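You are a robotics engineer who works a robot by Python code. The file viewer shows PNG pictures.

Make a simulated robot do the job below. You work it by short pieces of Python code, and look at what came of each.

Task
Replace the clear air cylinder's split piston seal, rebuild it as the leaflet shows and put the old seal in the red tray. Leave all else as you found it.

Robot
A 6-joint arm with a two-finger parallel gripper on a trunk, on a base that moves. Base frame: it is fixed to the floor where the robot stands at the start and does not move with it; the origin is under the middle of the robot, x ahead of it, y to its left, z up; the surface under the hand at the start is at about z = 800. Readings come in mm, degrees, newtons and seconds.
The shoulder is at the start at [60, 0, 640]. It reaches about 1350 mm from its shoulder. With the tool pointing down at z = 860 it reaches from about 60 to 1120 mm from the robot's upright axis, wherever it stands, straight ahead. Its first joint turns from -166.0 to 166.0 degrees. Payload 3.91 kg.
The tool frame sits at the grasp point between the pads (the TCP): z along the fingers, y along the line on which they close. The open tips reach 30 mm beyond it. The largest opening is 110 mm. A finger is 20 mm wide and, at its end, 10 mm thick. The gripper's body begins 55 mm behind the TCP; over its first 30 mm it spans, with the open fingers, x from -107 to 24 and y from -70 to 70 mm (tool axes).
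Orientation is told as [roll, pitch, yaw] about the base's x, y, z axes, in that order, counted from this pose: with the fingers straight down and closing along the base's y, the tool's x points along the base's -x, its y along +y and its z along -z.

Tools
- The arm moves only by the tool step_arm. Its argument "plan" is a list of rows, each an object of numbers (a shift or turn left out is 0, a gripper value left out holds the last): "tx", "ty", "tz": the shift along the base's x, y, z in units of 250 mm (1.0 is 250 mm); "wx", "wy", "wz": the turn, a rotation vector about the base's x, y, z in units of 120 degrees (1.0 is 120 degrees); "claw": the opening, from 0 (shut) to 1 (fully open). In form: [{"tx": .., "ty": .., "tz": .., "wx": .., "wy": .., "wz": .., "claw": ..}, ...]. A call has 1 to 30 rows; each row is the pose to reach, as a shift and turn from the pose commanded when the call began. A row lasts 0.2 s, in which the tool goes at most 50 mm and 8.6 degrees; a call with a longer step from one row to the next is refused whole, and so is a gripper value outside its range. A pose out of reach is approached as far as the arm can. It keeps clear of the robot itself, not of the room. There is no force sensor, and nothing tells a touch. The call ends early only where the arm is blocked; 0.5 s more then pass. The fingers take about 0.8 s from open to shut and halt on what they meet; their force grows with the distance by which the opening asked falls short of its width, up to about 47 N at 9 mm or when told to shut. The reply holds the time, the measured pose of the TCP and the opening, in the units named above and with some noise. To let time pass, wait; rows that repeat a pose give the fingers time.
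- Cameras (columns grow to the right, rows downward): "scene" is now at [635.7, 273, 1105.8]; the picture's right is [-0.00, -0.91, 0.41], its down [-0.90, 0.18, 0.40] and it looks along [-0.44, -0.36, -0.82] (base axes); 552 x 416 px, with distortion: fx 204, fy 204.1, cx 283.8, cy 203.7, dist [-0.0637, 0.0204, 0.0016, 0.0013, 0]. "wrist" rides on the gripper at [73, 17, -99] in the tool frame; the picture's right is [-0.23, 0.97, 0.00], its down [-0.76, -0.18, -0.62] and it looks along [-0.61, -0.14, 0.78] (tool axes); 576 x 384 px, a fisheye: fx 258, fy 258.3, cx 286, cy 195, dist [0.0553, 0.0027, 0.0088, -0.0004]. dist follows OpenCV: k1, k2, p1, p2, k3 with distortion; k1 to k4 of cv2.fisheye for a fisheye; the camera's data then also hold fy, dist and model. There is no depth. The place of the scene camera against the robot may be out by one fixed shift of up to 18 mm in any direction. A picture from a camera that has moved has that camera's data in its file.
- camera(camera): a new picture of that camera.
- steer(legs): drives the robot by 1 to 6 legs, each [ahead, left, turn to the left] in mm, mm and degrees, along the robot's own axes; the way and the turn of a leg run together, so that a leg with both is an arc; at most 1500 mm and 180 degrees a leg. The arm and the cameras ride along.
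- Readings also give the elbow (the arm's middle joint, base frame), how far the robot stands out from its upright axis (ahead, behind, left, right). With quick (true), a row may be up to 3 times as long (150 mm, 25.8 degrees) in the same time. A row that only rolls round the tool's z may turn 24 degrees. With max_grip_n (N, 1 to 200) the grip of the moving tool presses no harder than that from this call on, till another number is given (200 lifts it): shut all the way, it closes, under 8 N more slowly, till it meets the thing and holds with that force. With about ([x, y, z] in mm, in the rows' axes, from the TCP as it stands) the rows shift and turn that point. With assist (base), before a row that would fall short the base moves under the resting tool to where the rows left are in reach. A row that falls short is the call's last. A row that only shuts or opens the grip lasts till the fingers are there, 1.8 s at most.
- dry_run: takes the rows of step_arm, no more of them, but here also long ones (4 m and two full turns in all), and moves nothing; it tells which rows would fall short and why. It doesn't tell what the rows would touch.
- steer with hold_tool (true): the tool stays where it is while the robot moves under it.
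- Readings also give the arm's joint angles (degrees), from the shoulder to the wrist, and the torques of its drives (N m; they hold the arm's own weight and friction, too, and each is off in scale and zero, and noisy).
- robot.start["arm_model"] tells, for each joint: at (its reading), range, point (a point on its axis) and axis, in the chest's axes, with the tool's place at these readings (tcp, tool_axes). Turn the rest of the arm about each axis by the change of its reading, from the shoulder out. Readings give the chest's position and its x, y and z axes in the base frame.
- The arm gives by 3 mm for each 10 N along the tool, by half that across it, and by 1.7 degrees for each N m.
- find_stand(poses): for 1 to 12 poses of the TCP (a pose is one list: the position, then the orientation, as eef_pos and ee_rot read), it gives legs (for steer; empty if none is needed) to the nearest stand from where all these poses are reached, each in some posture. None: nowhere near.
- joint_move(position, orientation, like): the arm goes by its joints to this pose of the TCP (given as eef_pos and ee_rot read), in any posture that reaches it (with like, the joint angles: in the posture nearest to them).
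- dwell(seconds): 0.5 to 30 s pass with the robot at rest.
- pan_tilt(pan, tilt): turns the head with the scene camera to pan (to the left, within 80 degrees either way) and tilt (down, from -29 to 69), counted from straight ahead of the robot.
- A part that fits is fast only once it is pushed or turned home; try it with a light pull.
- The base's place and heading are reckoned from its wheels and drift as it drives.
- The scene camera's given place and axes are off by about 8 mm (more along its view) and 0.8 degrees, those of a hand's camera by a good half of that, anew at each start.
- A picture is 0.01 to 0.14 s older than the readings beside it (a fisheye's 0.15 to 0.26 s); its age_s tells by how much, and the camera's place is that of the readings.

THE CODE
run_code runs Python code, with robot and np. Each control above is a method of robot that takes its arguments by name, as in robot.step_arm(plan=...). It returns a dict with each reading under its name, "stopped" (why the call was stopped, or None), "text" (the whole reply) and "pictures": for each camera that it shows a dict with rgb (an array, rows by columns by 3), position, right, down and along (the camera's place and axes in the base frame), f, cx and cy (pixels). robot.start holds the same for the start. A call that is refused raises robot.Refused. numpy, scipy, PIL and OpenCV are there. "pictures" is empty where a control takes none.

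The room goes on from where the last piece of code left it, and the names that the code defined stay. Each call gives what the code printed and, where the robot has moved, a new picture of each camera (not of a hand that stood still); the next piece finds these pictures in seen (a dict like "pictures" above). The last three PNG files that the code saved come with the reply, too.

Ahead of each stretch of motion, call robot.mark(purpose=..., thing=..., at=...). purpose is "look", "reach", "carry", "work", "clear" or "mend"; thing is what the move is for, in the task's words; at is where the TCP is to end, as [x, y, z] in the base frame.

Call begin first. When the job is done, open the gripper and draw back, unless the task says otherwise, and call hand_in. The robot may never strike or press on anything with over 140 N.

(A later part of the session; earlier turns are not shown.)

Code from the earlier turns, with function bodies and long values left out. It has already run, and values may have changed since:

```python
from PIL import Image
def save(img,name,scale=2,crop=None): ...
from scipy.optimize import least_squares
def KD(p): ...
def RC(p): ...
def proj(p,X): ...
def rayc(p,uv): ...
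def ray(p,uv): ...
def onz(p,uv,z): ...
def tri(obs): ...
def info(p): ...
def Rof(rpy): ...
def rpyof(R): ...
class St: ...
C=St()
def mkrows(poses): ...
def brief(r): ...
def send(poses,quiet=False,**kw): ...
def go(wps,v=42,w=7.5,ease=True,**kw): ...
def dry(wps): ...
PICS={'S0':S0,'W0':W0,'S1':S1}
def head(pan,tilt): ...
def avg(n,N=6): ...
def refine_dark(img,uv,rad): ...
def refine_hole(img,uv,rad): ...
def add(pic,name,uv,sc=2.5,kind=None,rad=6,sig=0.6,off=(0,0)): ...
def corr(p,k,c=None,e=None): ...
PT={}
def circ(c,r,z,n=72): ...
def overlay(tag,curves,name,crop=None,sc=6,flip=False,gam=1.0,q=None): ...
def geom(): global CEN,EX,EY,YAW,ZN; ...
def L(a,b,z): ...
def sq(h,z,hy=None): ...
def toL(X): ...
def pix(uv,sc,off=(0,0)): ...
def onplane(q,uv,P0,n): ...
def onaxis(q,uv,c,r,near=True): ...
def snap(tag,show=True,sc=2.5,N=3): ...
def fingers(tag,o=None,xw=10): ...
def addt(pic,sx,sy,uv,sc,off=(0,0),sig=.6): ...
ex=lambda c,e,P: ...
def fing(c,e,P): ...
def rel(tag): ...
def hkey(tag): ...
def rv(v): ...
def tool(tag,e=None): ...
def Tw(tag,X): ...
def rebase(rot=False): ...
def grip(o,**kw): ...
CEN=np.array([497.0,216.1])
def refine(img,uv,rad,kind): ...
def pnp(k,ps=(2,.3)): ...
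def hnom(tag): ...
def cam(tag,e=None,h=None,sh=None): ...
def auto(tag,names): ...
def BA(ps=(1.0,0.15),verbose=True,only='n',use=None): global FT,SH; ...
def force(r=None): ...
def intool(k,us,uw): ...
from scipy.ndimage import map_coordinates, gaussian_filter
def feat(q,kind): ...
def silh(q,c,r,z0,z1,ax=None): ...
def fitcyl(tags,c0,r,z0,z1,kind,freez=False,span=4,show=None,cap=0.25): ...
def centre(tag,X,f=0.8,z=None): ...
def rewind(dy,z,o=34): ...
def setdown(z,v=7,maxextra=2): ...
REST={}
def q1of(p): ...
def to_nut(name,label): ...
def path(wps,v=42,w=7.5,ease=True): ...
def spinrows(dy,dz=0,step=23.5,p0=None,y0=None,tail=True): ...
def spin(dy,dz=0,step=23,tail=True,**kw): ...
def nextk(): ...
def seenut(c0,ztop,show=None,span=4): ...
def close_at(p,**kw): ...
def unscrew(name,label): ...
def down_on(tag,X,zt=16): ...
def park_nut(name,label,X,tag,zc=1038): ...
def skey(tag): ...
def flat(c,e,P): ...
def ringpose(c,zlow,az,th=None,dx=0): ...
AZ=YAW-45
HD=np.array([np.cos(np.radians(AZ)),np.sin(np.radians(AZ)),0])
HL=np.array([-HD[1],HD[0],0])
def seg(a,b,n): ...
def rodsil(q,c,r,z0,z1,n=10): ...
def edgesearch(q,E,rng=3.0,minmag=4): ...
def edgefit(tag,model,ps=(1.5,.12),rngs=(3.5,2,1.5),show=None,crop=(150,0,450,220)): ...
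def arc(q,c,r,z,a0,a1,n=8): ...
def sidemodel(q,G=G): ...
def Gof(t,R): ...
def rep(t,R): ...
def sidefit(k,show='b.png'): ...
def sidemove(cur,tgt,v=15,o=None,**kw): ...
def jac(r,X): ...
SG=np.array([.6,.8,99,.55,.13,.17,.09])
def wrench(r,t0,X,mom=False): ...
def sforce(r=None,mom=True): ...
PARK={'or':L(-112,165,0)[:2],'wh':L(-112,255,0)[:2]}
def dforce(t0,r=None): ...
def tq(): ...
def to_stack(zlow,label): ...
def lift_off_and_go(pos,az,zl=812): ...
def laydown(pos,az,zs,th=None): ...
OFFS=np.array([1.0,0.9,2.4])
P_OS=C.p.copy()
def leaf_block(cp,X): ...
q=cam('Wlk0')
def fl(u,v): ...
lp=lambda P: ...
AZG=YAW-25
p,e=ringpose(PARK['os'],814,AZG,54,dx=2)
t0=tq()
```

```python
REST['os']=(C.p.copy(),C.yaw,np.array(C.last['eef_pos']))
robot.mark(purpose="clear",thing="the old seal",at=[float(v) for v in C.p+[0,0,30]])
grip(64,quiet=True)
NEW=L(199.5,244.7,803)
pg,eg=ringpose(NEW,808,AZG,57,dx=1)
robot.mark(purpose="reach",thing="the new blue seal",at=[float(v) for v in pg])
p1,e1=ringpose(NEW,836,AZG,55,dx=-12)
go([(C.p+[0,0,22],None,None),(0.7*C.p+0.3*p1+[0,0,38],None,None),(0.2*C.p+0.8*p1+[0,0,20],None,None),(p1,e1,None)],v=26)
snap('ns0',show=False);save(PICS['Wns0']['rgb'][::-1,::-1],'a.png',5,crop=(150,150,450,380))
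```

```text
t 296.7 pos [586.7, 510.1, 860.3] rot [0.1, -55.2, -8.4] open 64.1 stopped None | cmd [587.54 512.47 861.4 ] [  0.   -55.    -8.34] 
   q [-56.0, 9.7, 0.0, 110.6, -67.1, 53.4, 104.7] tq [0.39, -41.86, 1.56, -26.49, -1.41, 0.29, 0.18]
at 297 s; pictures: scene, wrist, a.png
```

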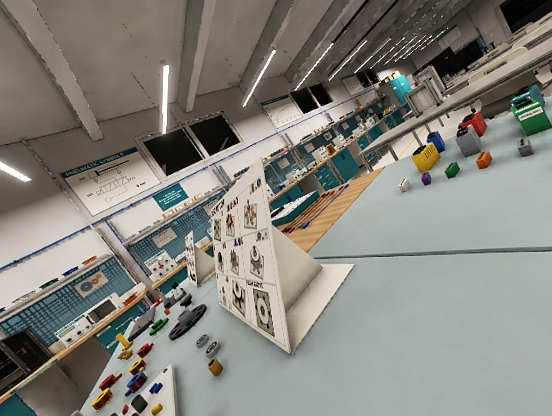

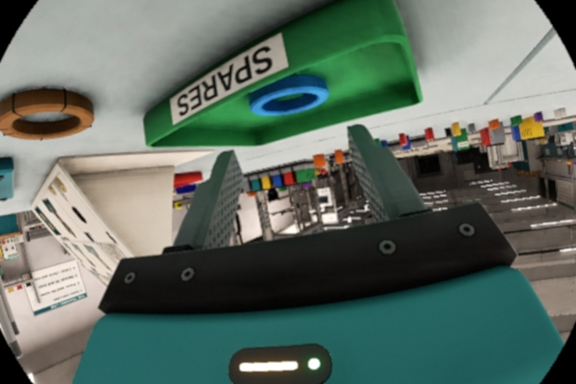

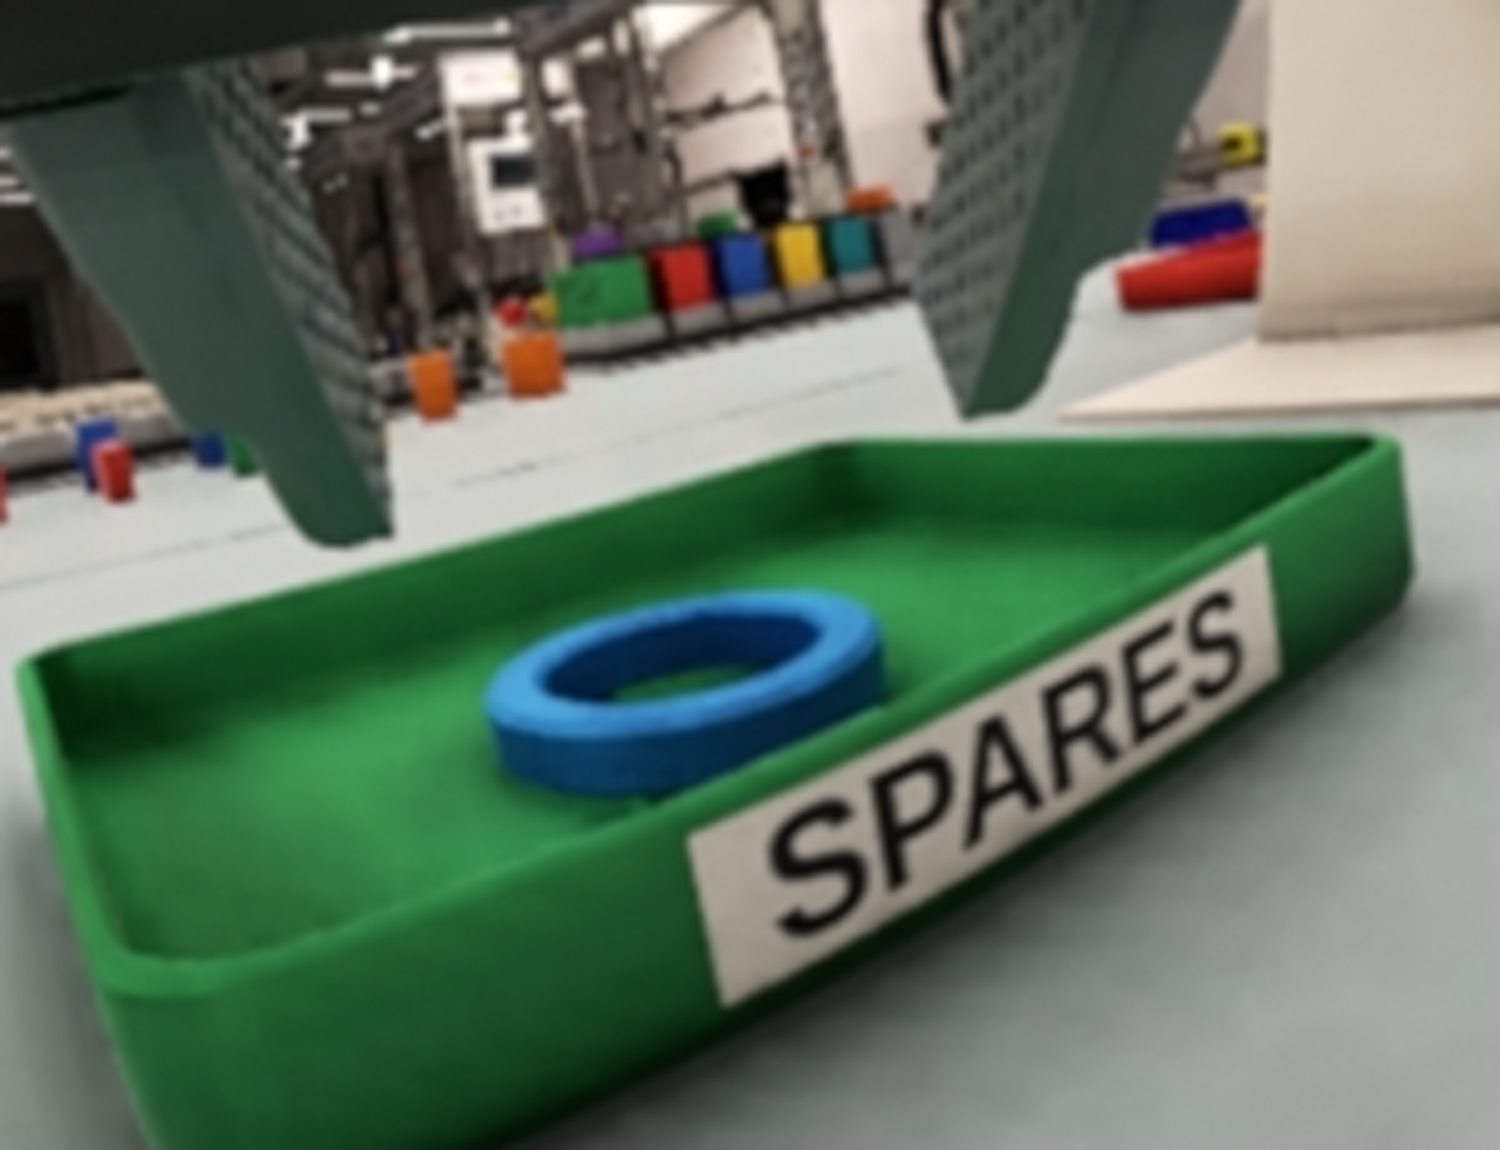

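```python
def subedge(q,P,f,sign=None,rng=3.):
    """edge points near the projected curve P in the feature image f"""
    uv=proj(q,P);d=np.gradient(uv,axis=0);nn=np.c_[d[:,1],-d[:,0]];nn/=np.linalg.norm(nn,axis=1,keepdims=True)
    ts=np.arange(-rng-.5,rng+.51,.125);out=[]
    for i in range(len(P)):
        pp=uv[i]+ts[:,None]*nn[i];pr=map_coordinates(f,[pp[:,1],pp[:,0]],order=3,mode='nearest',prefilter=False)
        g=np.abs(pr[8:]-pr[:-8]);tc=ts[4:-4];j=np.argmax(g)
        if j<3 or j>len(g)-4: continue
        w=np.clip(g-0.7*g[j],0,None)*(abs(tc-tc[j])<1.5);out.append((i,uv[i]+nn[i]*(w@tc/w.sum()),nn[i],g[j]))
    return out
q=cam('Wns0');rgb=q['rgb'].astype(float)
fb=(rgb[...,2]-0.55*rgb[...,1])/(rgb.sum(2)+40);fl_=rgb[...,2]/255
def ringmodel(q,x):
    c=x[:2];zt,ro,ri,h=x[2:6]
    return [arc(q,c,ro-.8,zt,100,260,20),np.r_[arc(q,c,ri,zt,-180,180,36)],arc(q,c,ro,zt-h,-75,-15,8)]+rodsil(q,c,ro,zt-h+1.5,zt-2.5,4)
x=np.r_[NEW[:2],812,24.5,17,9]
overlay('Wns0',ringmodel(q,x),'a.png',(240,60,340,130),12,flip=True)
ims=[]
for t in ['S1','Sos1','Sos3']:
    qq=PICS[t] if t!='S1' else cam(t);u=proj(qq,np.r_[NEW[:2],812])[0].astype(int);u[1]=min(u[1],415-36)
    ims.append(overlay(t,[circ(NEW,24.5,812),circ(NEW,17,812)],'b.png',(u[0]-36,u[1]-36,u[0]+36,u[1]+36),7,q=qq))
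Image.fromarray(np.hstack(ims)).save('b.png')
```

```text
at 297 s; pictures: a.png, b.png
```

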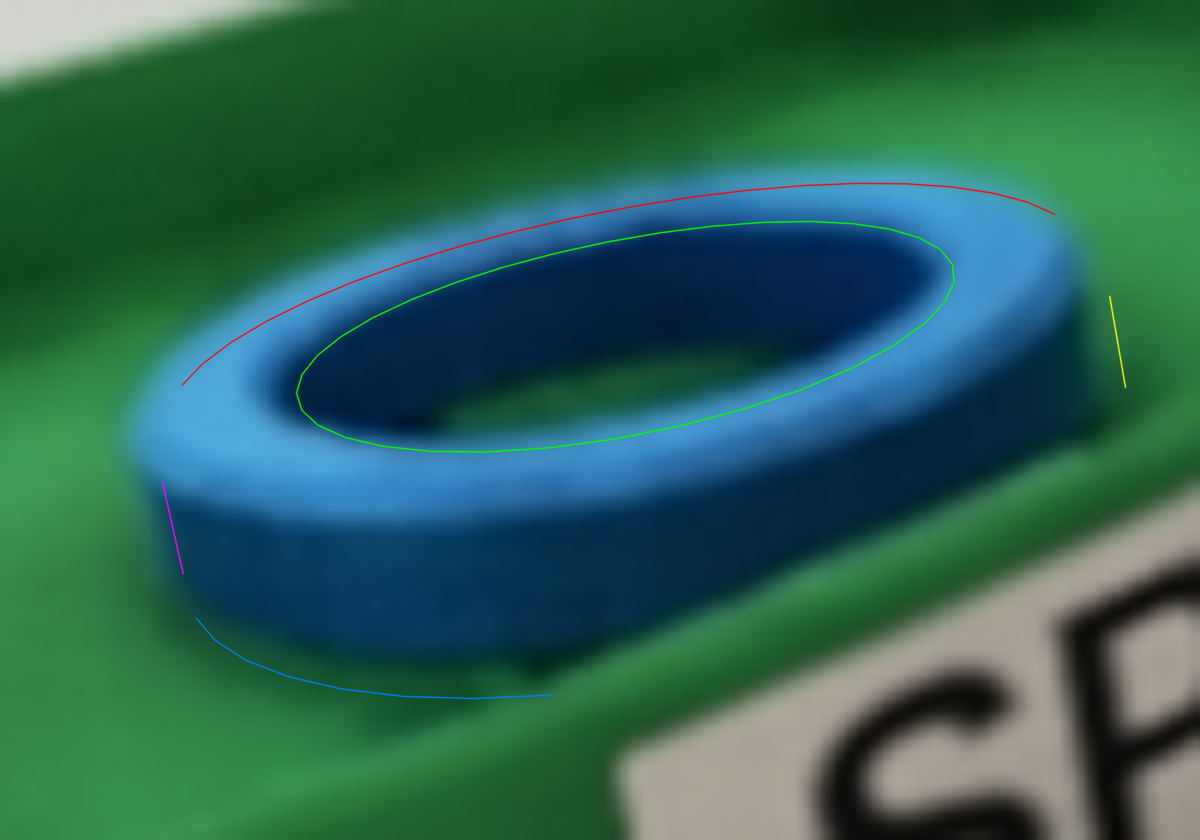

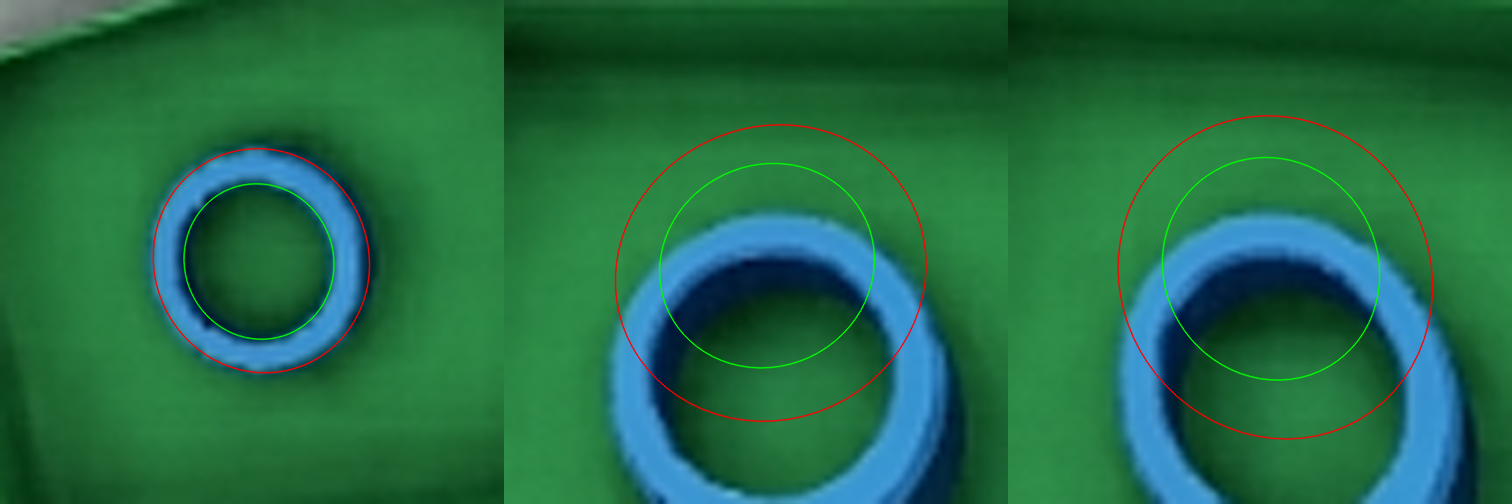

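```python
def ringfit(tag,c0,zt,ro,h,f,ch=1.0,parts=('far','sil','bot'),bot=(-75,-15),show='a.png',fixz=None,sc=12):
    q=cam(tag)
    def model(x):
        c=x[:2];E=[]
        if 'far' in parts: E+=[arc(q,c,ro-ch,x[2],115,245,16)]
        if 'sil' in parts: E+=rodsil(q,c,ro,x[2]-h+2,x[2]-2,6)
        if 'bot' in parts: E+=[arc(q,c,ro-ch*.5,x[2]-h+ch*.5,*bot,8)]
        return E
    x=np.r_[c0[:2],zt];x0=x.copy()
    for rng in(4,2,1.5):
        E=model(x);M=[subedge(q,e,f,rng=rng) for e in E]
        def res(x):
            E=model(x);r=[]
            for e,m in zip(E,M):
                uv=proj(q,e)
                r+=[(uv[i]-u)@n/.3*(1 if len(e)<10 else .6) for i,u,n,g in m]
            return np.r_[r,(x-x0)/[6,6,fixz or 4]]
        x=least_squares(res,x,loss='soft_l1').x
    t,R=tool(tag);g=Gof(t,R);hd=R[:,2].copy();hd[2]=0;hd/=np.linalg.norm(hd);hl=np.array([-hd[1],hd[0],0]);d=g-np.r_[x[:2],x[2]-h]
    rel=np.array([d@hd,d@hl,d[2]]);print('ring',x,'corner rel. to ring bottom centre (along,side,up)',rel,'rms',np.sqrt(np.mean(res(x)[:-3]**2))*.3)
    if show:
        u=proj(q,x)[0].astype(int);overlay(tag,model(x),show,(max(u[0]-55,0),max(u[1]-35,0),u[0]+55,u[1]+35),sc,flip=True)
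    return x,rel
fb=(rgb[...,2]-rgb[...,1])/(rgb.sum(2)+40)
xs,rel=ringfit('Wns0',NEW,812,24.5,9,fb)
xs2,rel2=ringfit('Wns0',NEW,812,24.2,9,fb,show=None)
xs2,rel2=ringfit('Wns0',NEW,812,24.5,9,fb,show=None,fixz=.2)
save((np.clip(fb*2.5+.5,0,1)*255).astype(np.uint8)[::-1,::-1],'b.png',10,crop=(235,250,340,325))
```

```text
ring [618.44 509.28 813.55] corner rel. to ring bottom centre (along,side,up) [-12.6   -3.74  30.41] rms 0.3437600493850514
ring [616.75 509.62 814.1 ] corner rel. to ring bottom centre (along,side,up) [-10.88  -3.84  29.86] rms 0.324487197698001
ring [618.85 509.22 813.38] corner rel. to ring bottom centre (along,side,up) [-13.01  -3.75  30.59] rms 0.3447058783039614
at 297 s; pictures: a.png, b.png
```

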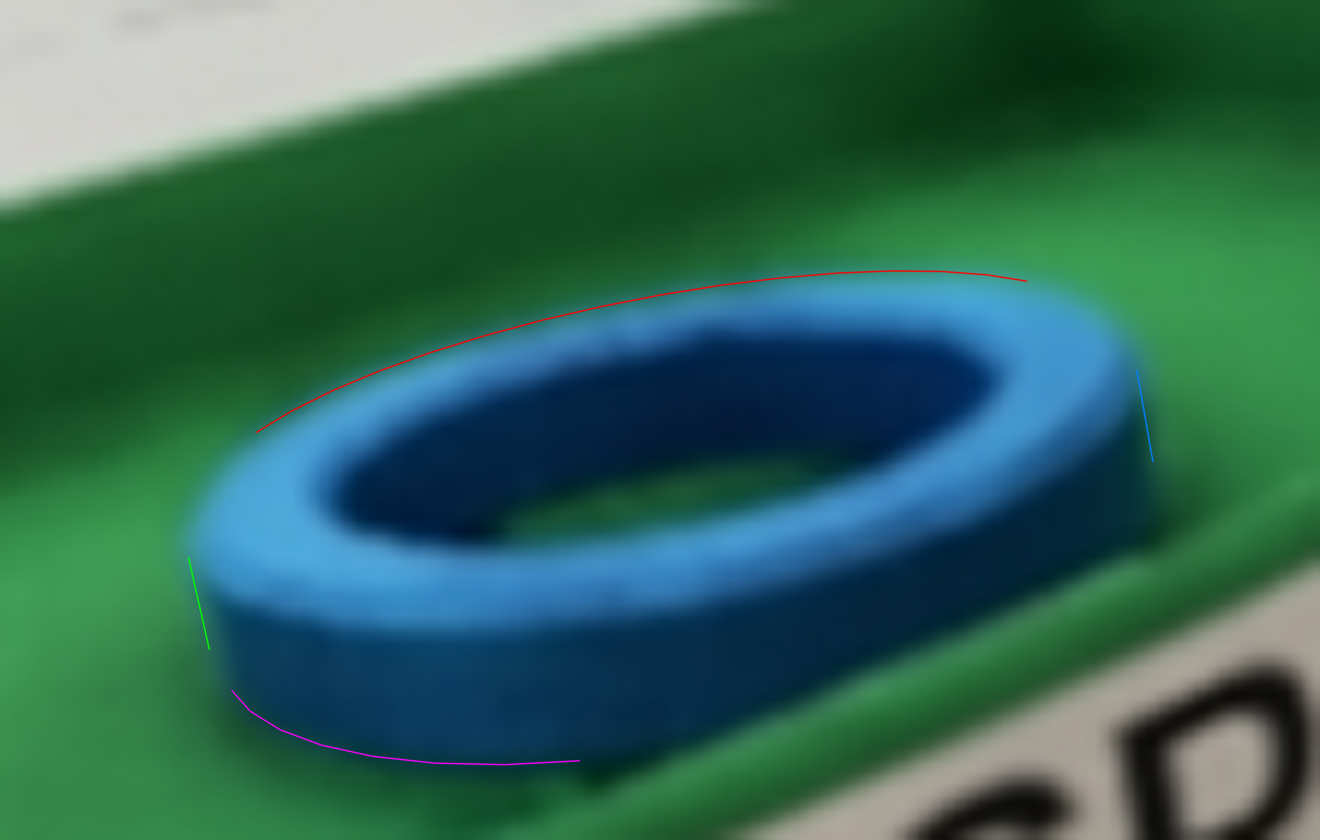

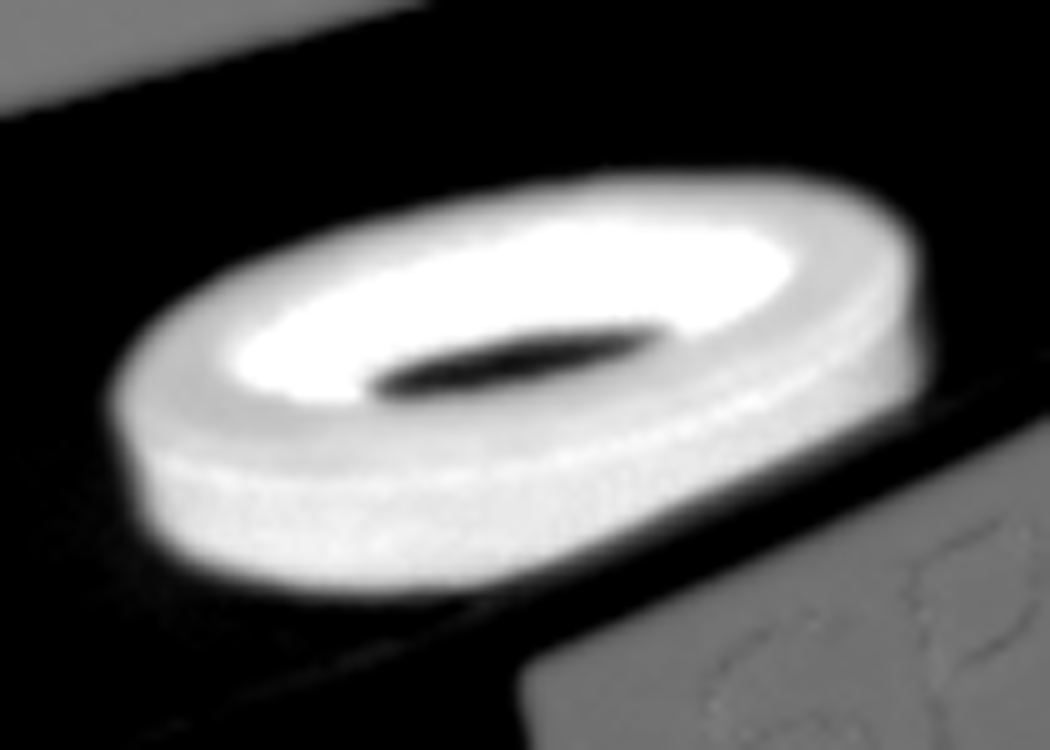

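```python
def hv(az): return np.array([np.cos(np.radians(az)),np.sin(np.radians(az)),0]),np.array([-np.sin(np.radians(az)),np.cos(np.radians(az)),0])
def cornerto(d,az,th):
    hd,hl=hv(az);g=Gof(C.p,C.R)+d[0]*hd+d[1]*hl+[0,0,d[2]];return ringpose(g,g[2],az,th)
t0=tq();d=np.array([1.2,0,2.8])-rel
pa,ea=cornerto(d*[.85,1,.6],AZG,56.5);pb,eb=cornerto(d,AZG,57)
go([(pa,ea,None),(pb,eb,None)],v=8)
print(wrench(C.last,t0,Gof(C.p,C.R),True),Gof(np.array(C.last['eef_pos']),Rof(C.last['ee_rot'])))
snap('ns1',show=False);save(PICS['Wns1']['rgb'][::-1,::-1],'a.png',5,crop=(150,150,450,330))
```

```text
t 298.5 pos [600.7, 513.6, 831.2] rot [-0.5, -57.1, -8.1] open 64.1 stopped None | cmd [600.88 514.3  833.11] [  0.   -57.    -8.34] 
   q [-55.5, 12.1, 0.0, 111.5, -72.0, 52.6, 109.6] tq [-0.3, -45.95, 0.63, -25.67, -1.19, 0.62, 0.11]
[ 5.45  4.95 -3.16 -0.49 -0.09 -0.74] [620.22 510.56 806.51]
at 298 s; pictures: scene, wrist, a.png
```

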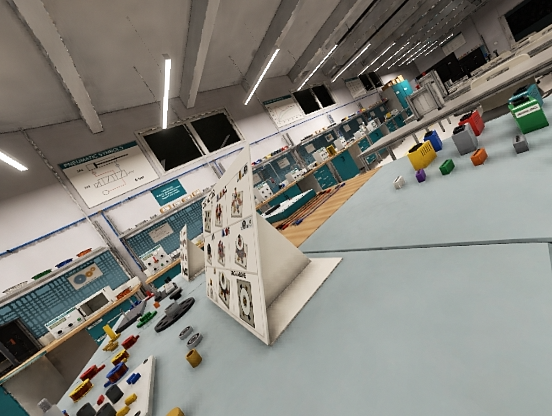

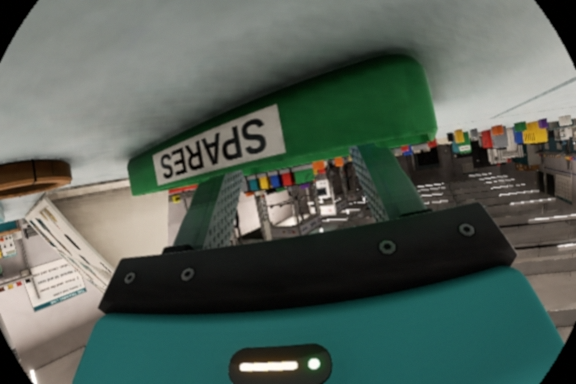

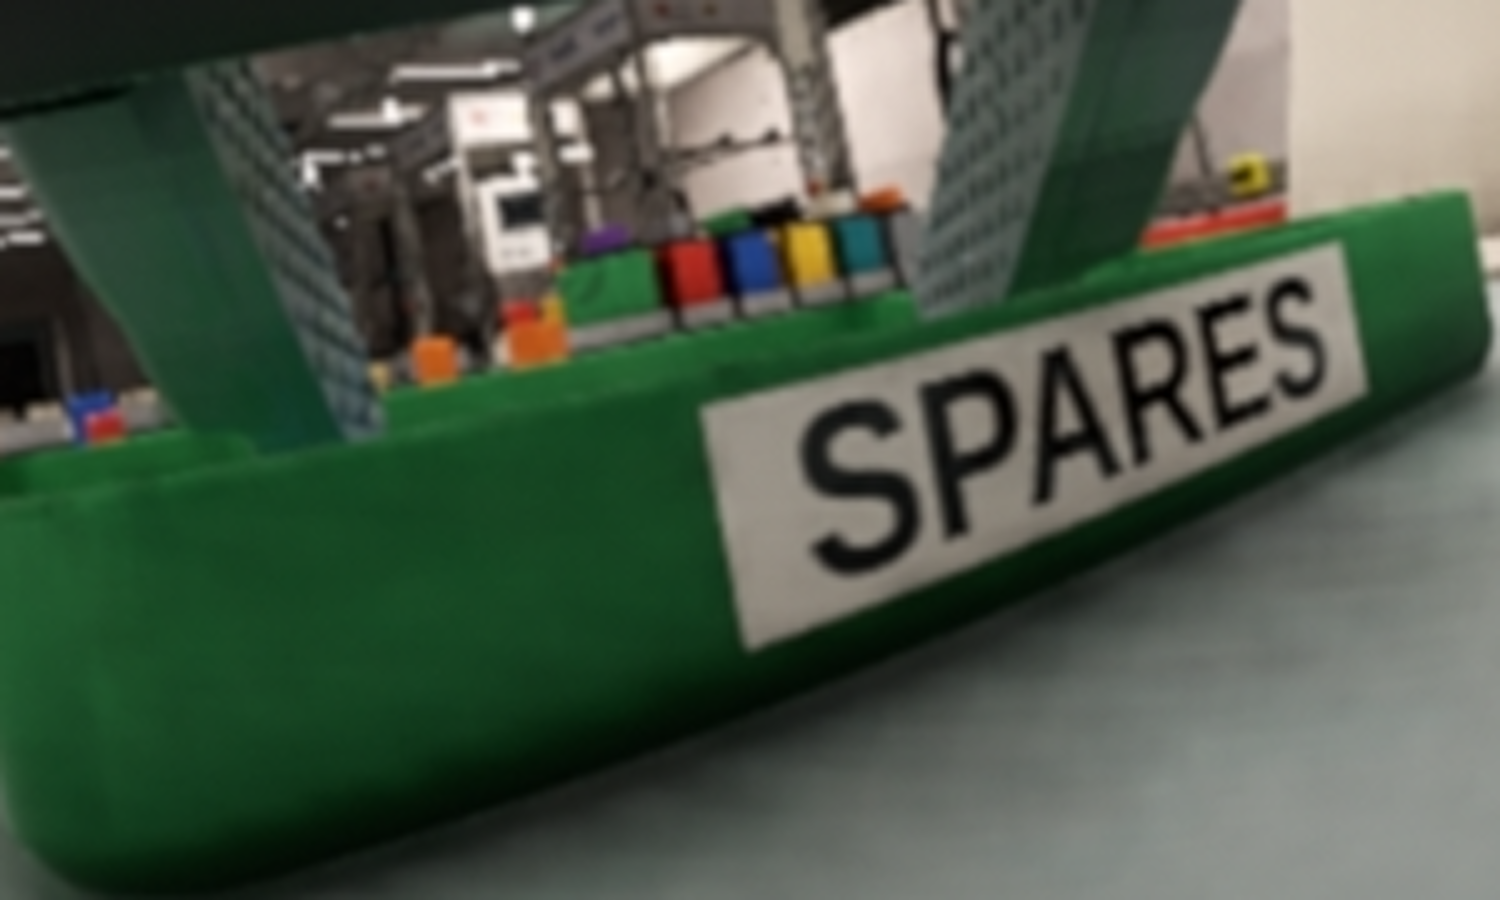

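```python
close_at(C.p.copy())
assert 46<C.last['opening']<51
robot.mark(purpose="carry",thing="the new blue seal",at=[float(v) for v in ringpose(CEN,850,AZ,60,1)[0]])
TH2=60
pH,eH=ringpose(CEN,1003,AZ,TH2,dx=1.0);pH=pH+OFFS
go([(C.p+[0,0,35],None,None),(0.7*C.p+0.3*pH+[0,0,60]+np.r_[20*EY,0],(0,-58,AZG-7),None),(pH+[0,0,8]+np.r_[55*EY,0],(0,-TH2,AZ+3),None),(pH,eH,None)],v=30)
snap('ns2',show=False,N=4);save(PICS['Wns2']['rgb'][::-1,::-1],'a.png',5,crop=(150,150,450,384))
```

```text
t 299.5 pos [600.8, 513.7, 831.3] rot [0.4, -57.1, -8.7] open 47.7 stopped None | cmd [600.88 514.3  833.11] [  0.   -57.    -8.34] 
   q [-55.5, 12.0, 0.0, 111.6, -72.1, 52.4, 110.0] tq [-0.81, -44.44, 0.85, -25.76, -1.33, 0.55, 0.06]
t 303.2 pos [482.5, 225.4, 1027.6] rot [-0.2, -59.9, -28.0] open 47.7 stopped None | cmd [ 480.52  226.76 1029.06] [ -0.   -60.   -28.37] 
   q [-49.6, -17.6, 0.0, 121.7, -62.6, 72.6, 96.5] tq [-0.28, -9.86, 1.01, -28.42, -1.76, 0.1, 0.17]
at 303 s; pictures: scene, wrist, a.png
```

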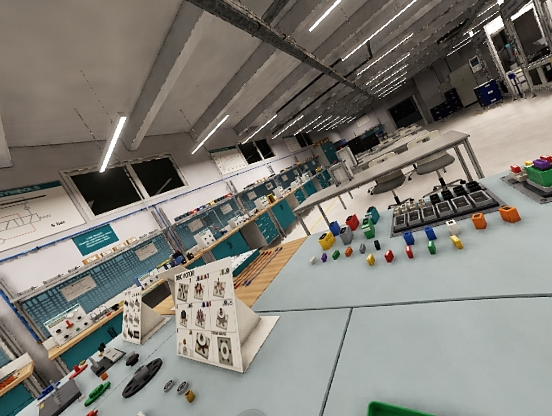

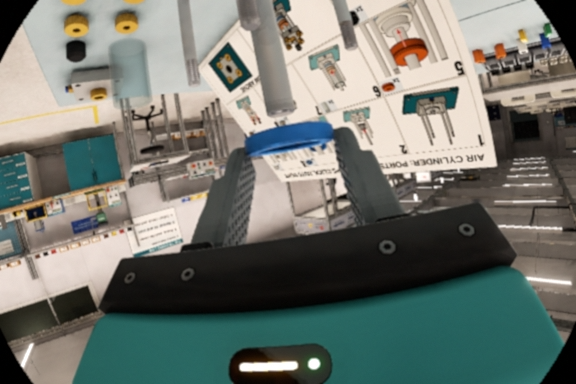

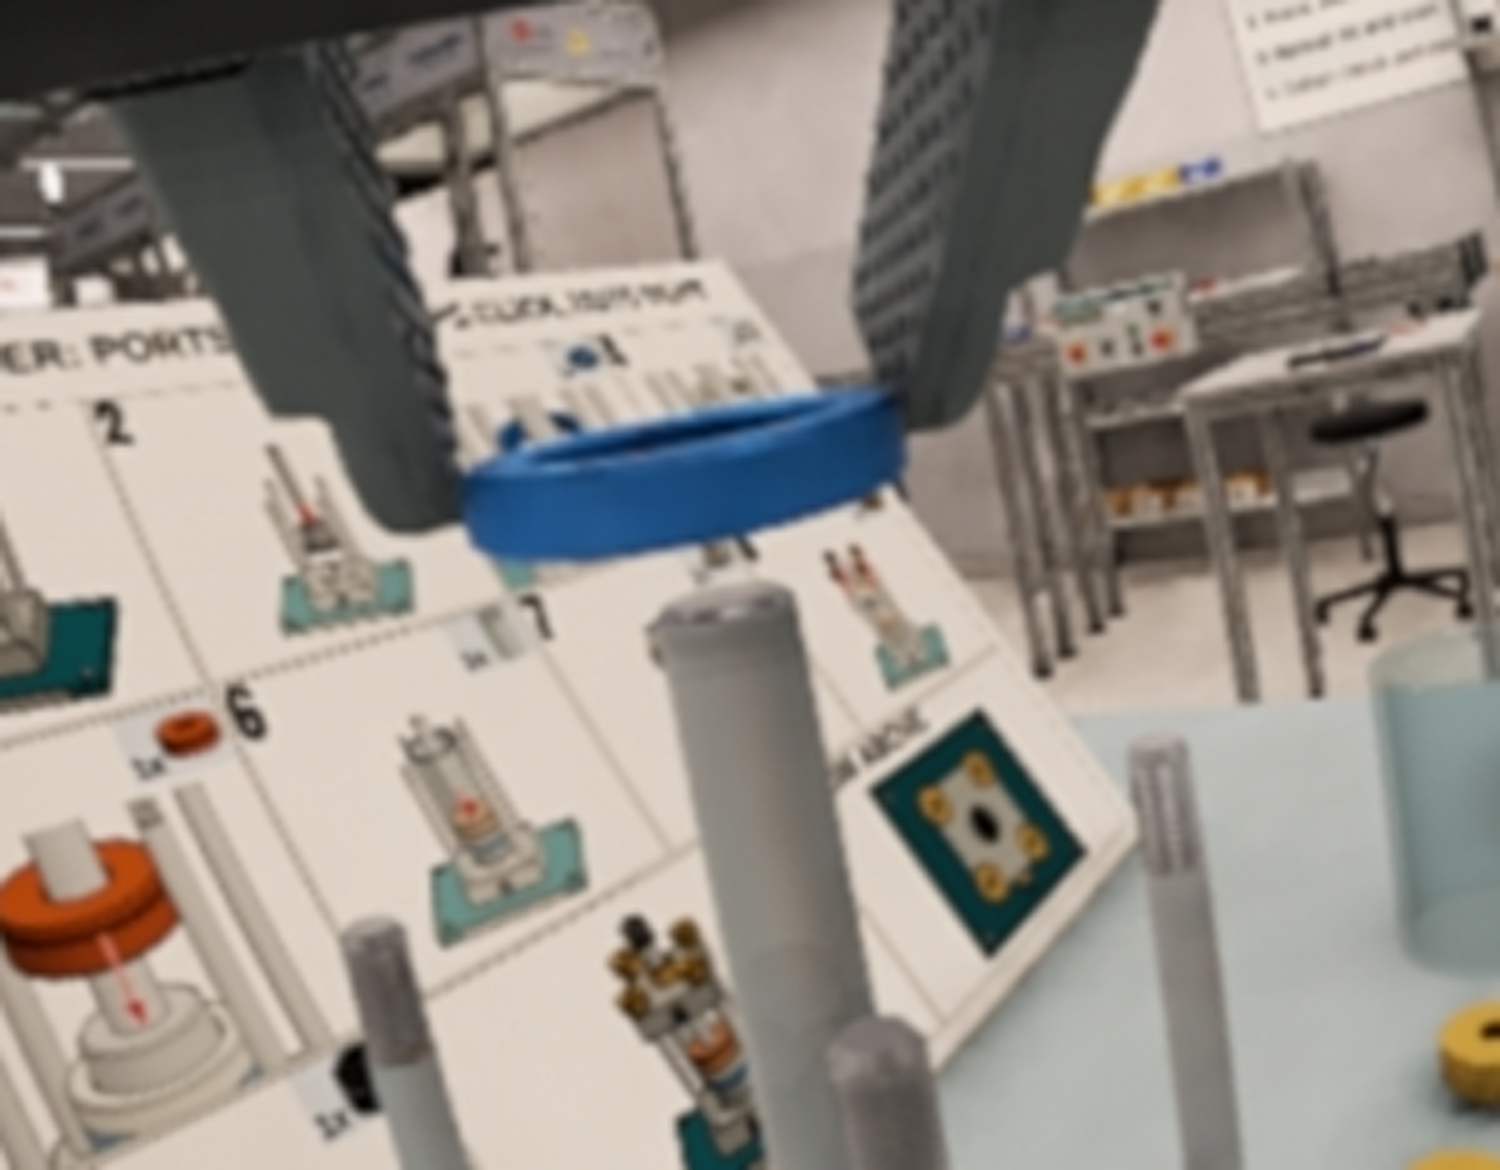

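```python
def inhand(tag,rel,thg,ro=24.5,h=9):
    """curves of a ring gripped at tilt thg with the corner at rel from its bottom centre"""
    t,R=tool(tag);Rg=R@Rof([0,-thg,0]).T   # ring frame (x along, z up) in the world
    o=Gof(t,R)-Rg@np.array(rel)
    return o,Rg
def width(tag,f,rows,name):
    return
for tag,rel_,thg,nm in(('Wos3',(1.9,0,.8),62,'a.png'),('Wns2',(1.5,0,2.8),57,'b.png')):
    o,Rg=inhand(tag,rel_,thg)
    cv=[o+circ((0,0),r,z)@Rg.T for r,z in((24.5,1),(24.5,8),(23.5,9),(17,9))]
    overlay(tag,cv,nm,(235,110,345,170),12,flip=True)
```

```text
at 303 s; pictures: a.png, b.png
```

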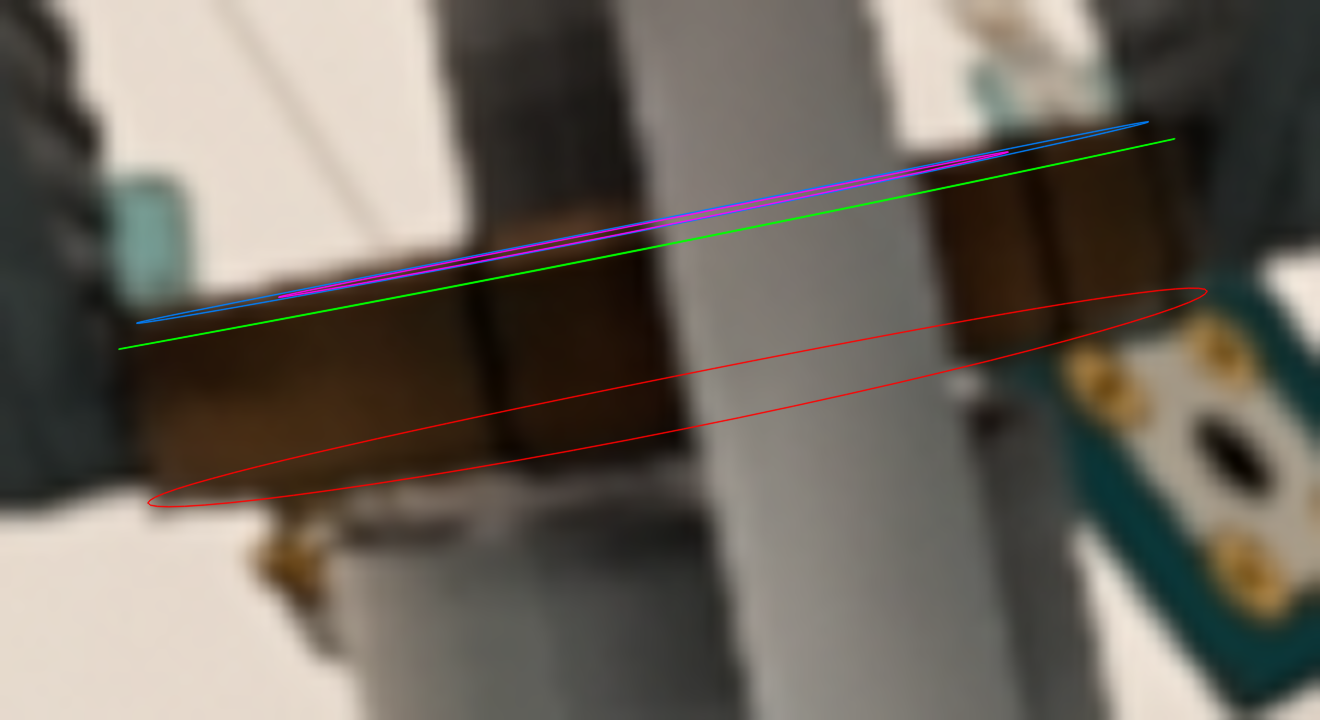

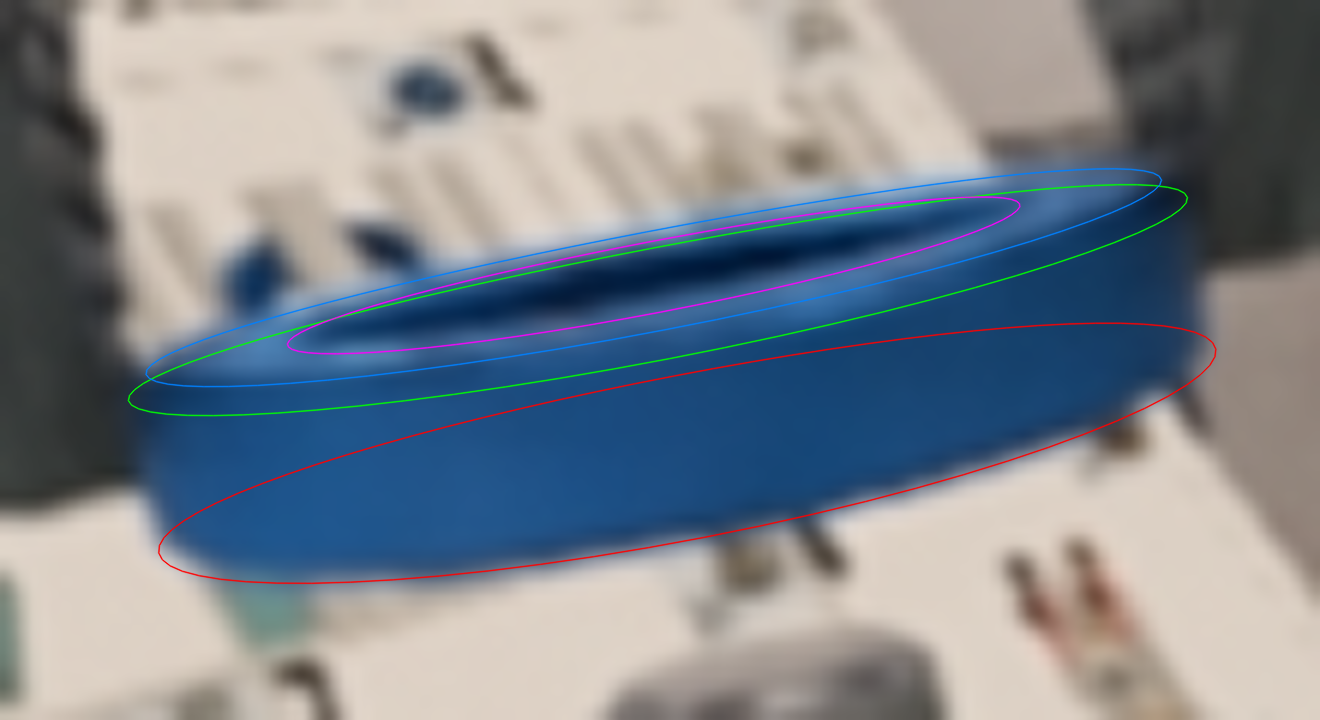

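```python
G_os=Gof(P_OS,Rof([0,-62,AZ]))   # commanded corner that gave along 1.9, side 0.3, z 850.8
def stackpose(al,sd,z,th=62):
    g=G_os+(al-1.6)*HD+(sd-0.35)*HL+[0,0,z-850.7];return ringpose(g,g[2],AZ,th)
p,e=stackpose(1.8,0.4,884,60);print(p-C.p)
go([(np.r_[p[:2],C.p[2]-25],None,None),(p+[0,0,20],None,None),(p,e,None)],v=20)
T0=tq();cur=sidefit('ns3')
```

```text
[  -0.31    0.48 -119.49]
t 305.4 pos [480.3, 226.3, 907.3] rot [0.0, -60.0, -28.0] open 47.7 stopped None | cmd [480.21 227.25 909.57] [ -0.   -60.   -28.37] 
   q [-49.7, -14.1, 0.0, 131.9, -67.2, 66.8, 109.8] tq [-0.17, -11.58, 1.23, -26.5, -1.5, 0.41, 0.07]
Wns3 seen [480.26 226.93 907.3 ] [  0.03 -60.   -28.04] read [480.3 226.3 907.3] | res [-0.1  0.2  0.3 -0.3  0.2 -0.3  9.   9. ]
corner: along 1.1 side 1.4 z 883.6
at 305 s; pictures: scene, wrist, b.png
```

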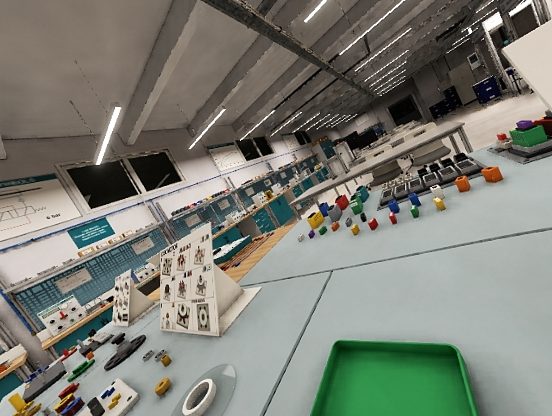

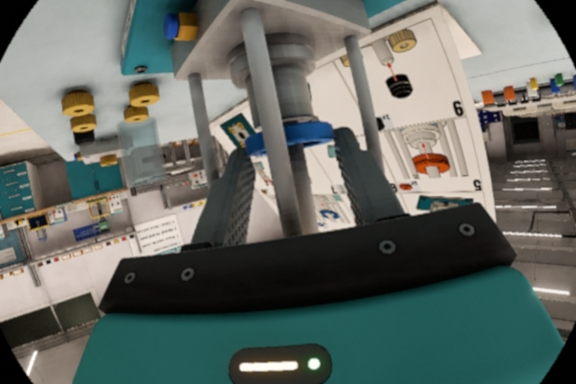

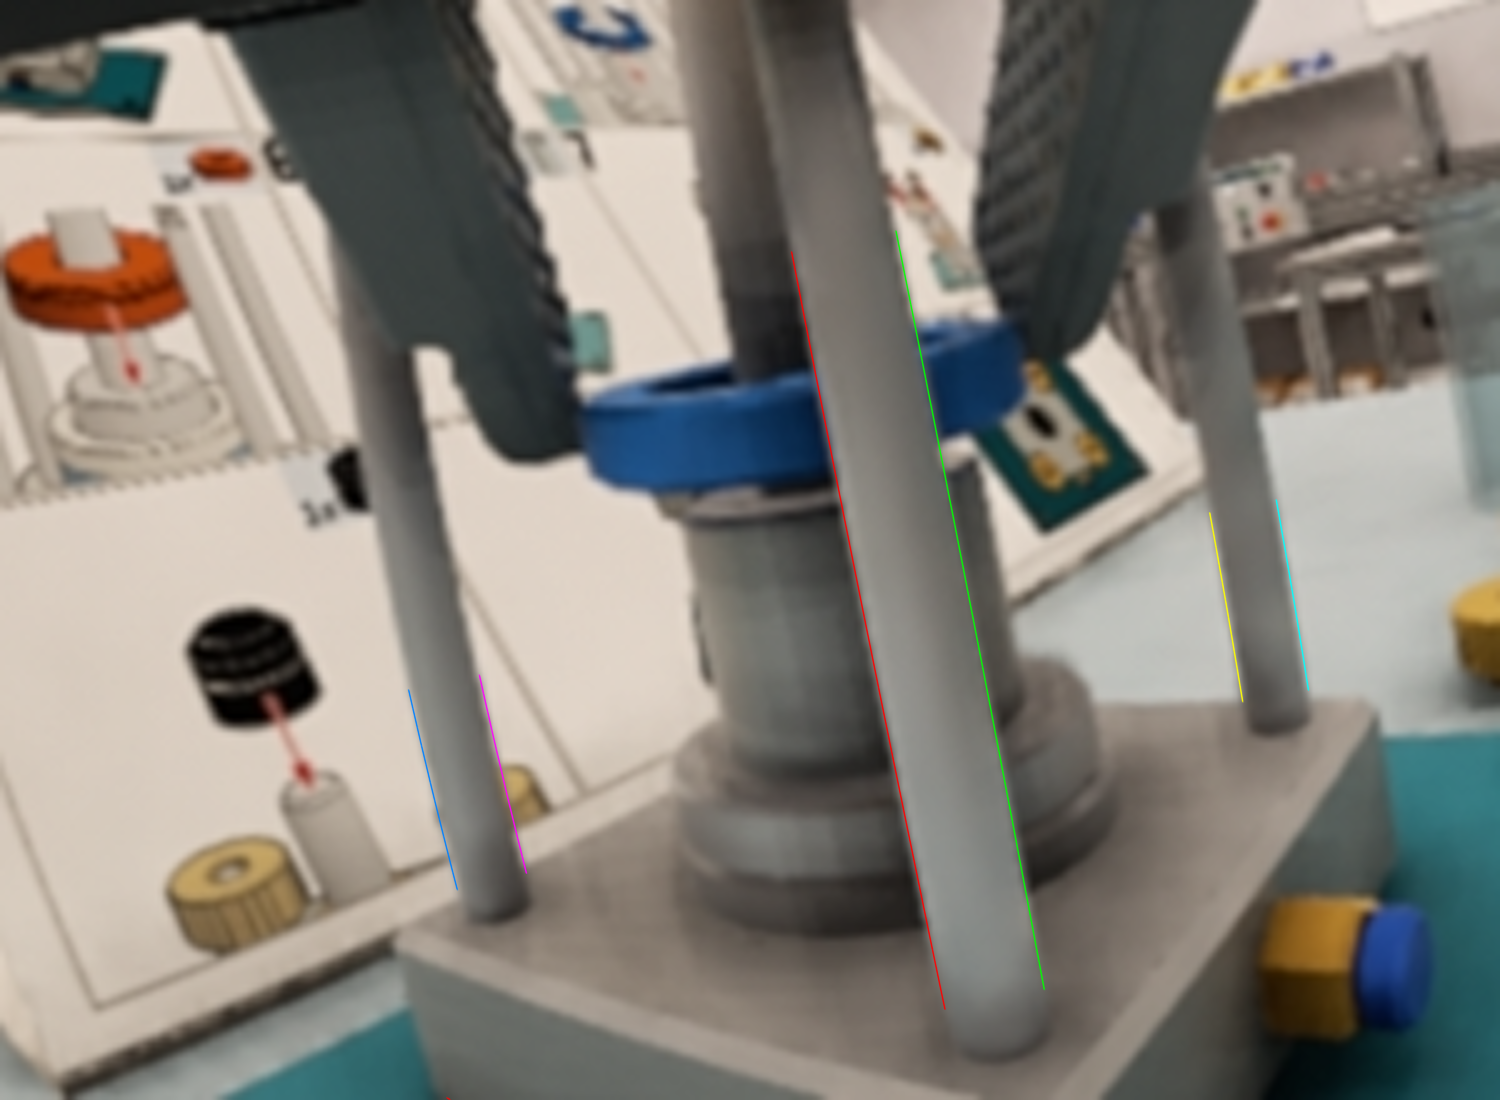

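```python
XR=np.r_[CEN,872.]
d=np.array([1.9,0.4,0])-cur;pc=C.p+d[0]*HD+d[1]*HL
go([(pc-[0,0,3.5],None,None),(pc-[0,0,14],None,None)],v=4);sforce(mom=False)
cur=sidefit('ns4')
```

```text
t 307.0 pos [478.9, 225.7, 895.8] rot [0.1, -60.2, -28.1] open 47.7 stopped None | cmd [480.39 225.99 895.57] [ -0.   -60.   -28.37] 
   q [-49.7, -13.6, 0.0, 133.0, -68.0, 66.1, 111.5] tq [-0.28, -7.71, 1.46, -21.81, -0.68, 0.1, 0.21]
   force along -2.2 side -0.1 up 7.3 | moment [-0.  0.  0.]
Wns4 seen [478.99 225.77 894.87] [  0.25 -60.2  -28.16] read [478.9 225.7 895.8] | res [-0.2  0.2  0.3 -0.2  0.3 -0.2 -0.  -0. ]
corner: along 0.7 side -0.1 z 871.3
at 307 s; pictures: scene, wrist, b.png
```

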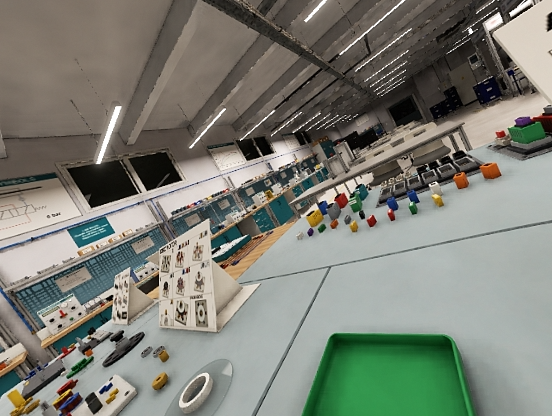

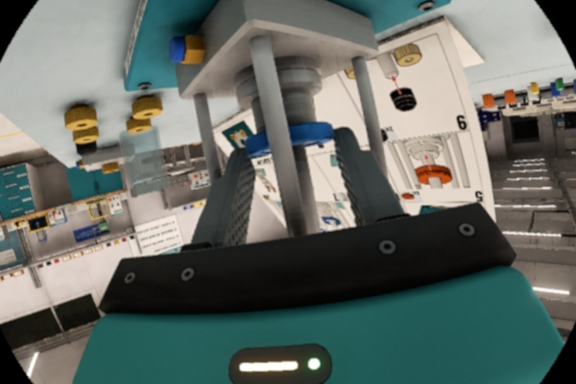

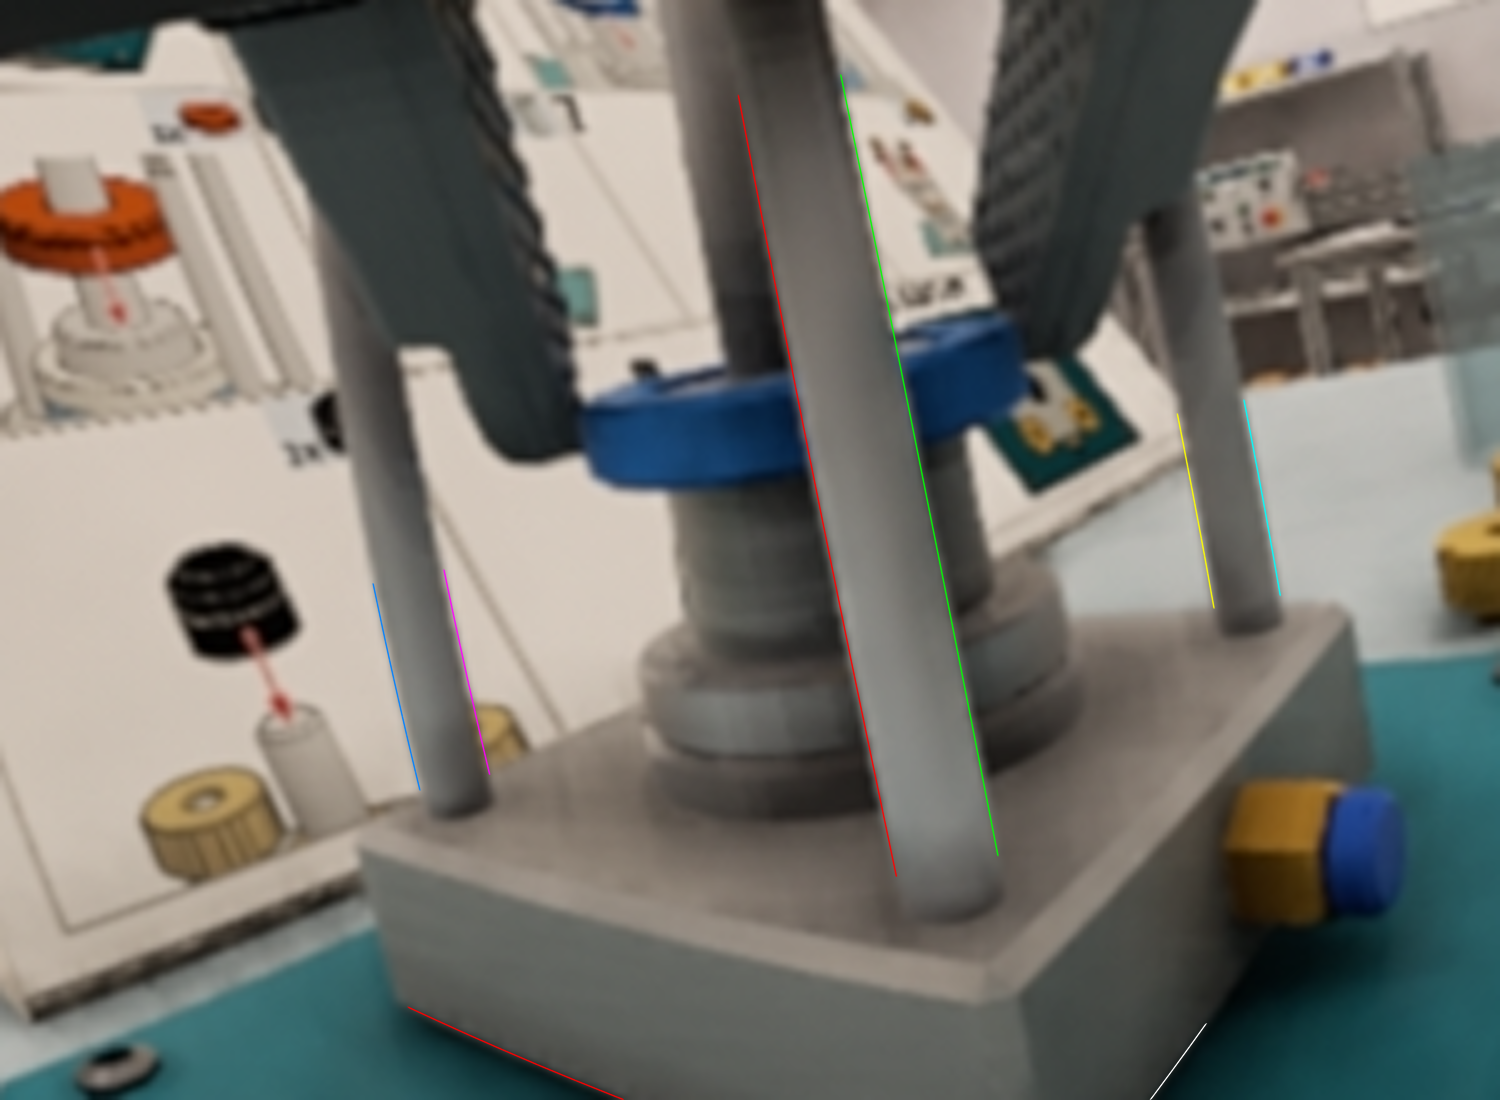

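```python
def tqavg(n=8):
    rs=[robot.camera(camera='wrist') for i in range(n)]
    if 'joint torques' not in rs[0]: print(rs[0].keys());return None
    T=np.array([r['joint torques'] for r in rs]);return T.mean(0),T.std(0)
print(tqavg())
print(T0,tq(),SG)
for nm,X in(('ring',np.r_[CEN,873.]),('tie top',np.r_[PT['tFL'][:2]-4*HD[:2],961.])):
    J=jac(C.last,X);w=wrench(C.last,T0,X);print(nm,w[:3]@HD,w[:3]@HL,w[2],'res',(-(tq()-T0)-J@w)/SG)
a=[PICS[k]['rgb'][::-1,::-1][225:345,225:345] for k in('Wns3','Wns4')]
save((255*(np.hstack(a)/255.)**.7).astype(np.uint8),'a.png',7)
```

```text
dict_keys(['stopped', 'text', 'taken', 'pictures'])
None
[ -0.17 -11.58   1.23 -26.5   -1.5    0.41   0.07] [ -0.28  -7.71   1.46 -21.81  -0.68   0.1    0.21] [ 0.6   0.8  99.    0.55  0.13  0.17  0.09]
ring -2.206542297730566 -0.08205924121591456 7.2471056485656815 res [ 1.62 -0.6  -0.   -1.67  1.29 -0.64 -1.73]
tie top -0.16304078771228128 0.5279327835175448 7.606818682210796 res [ 0.49 -0.85 -0.   -0.89  1.3  -0.07 -1.57]
at 307 s; pictures: a.png
```

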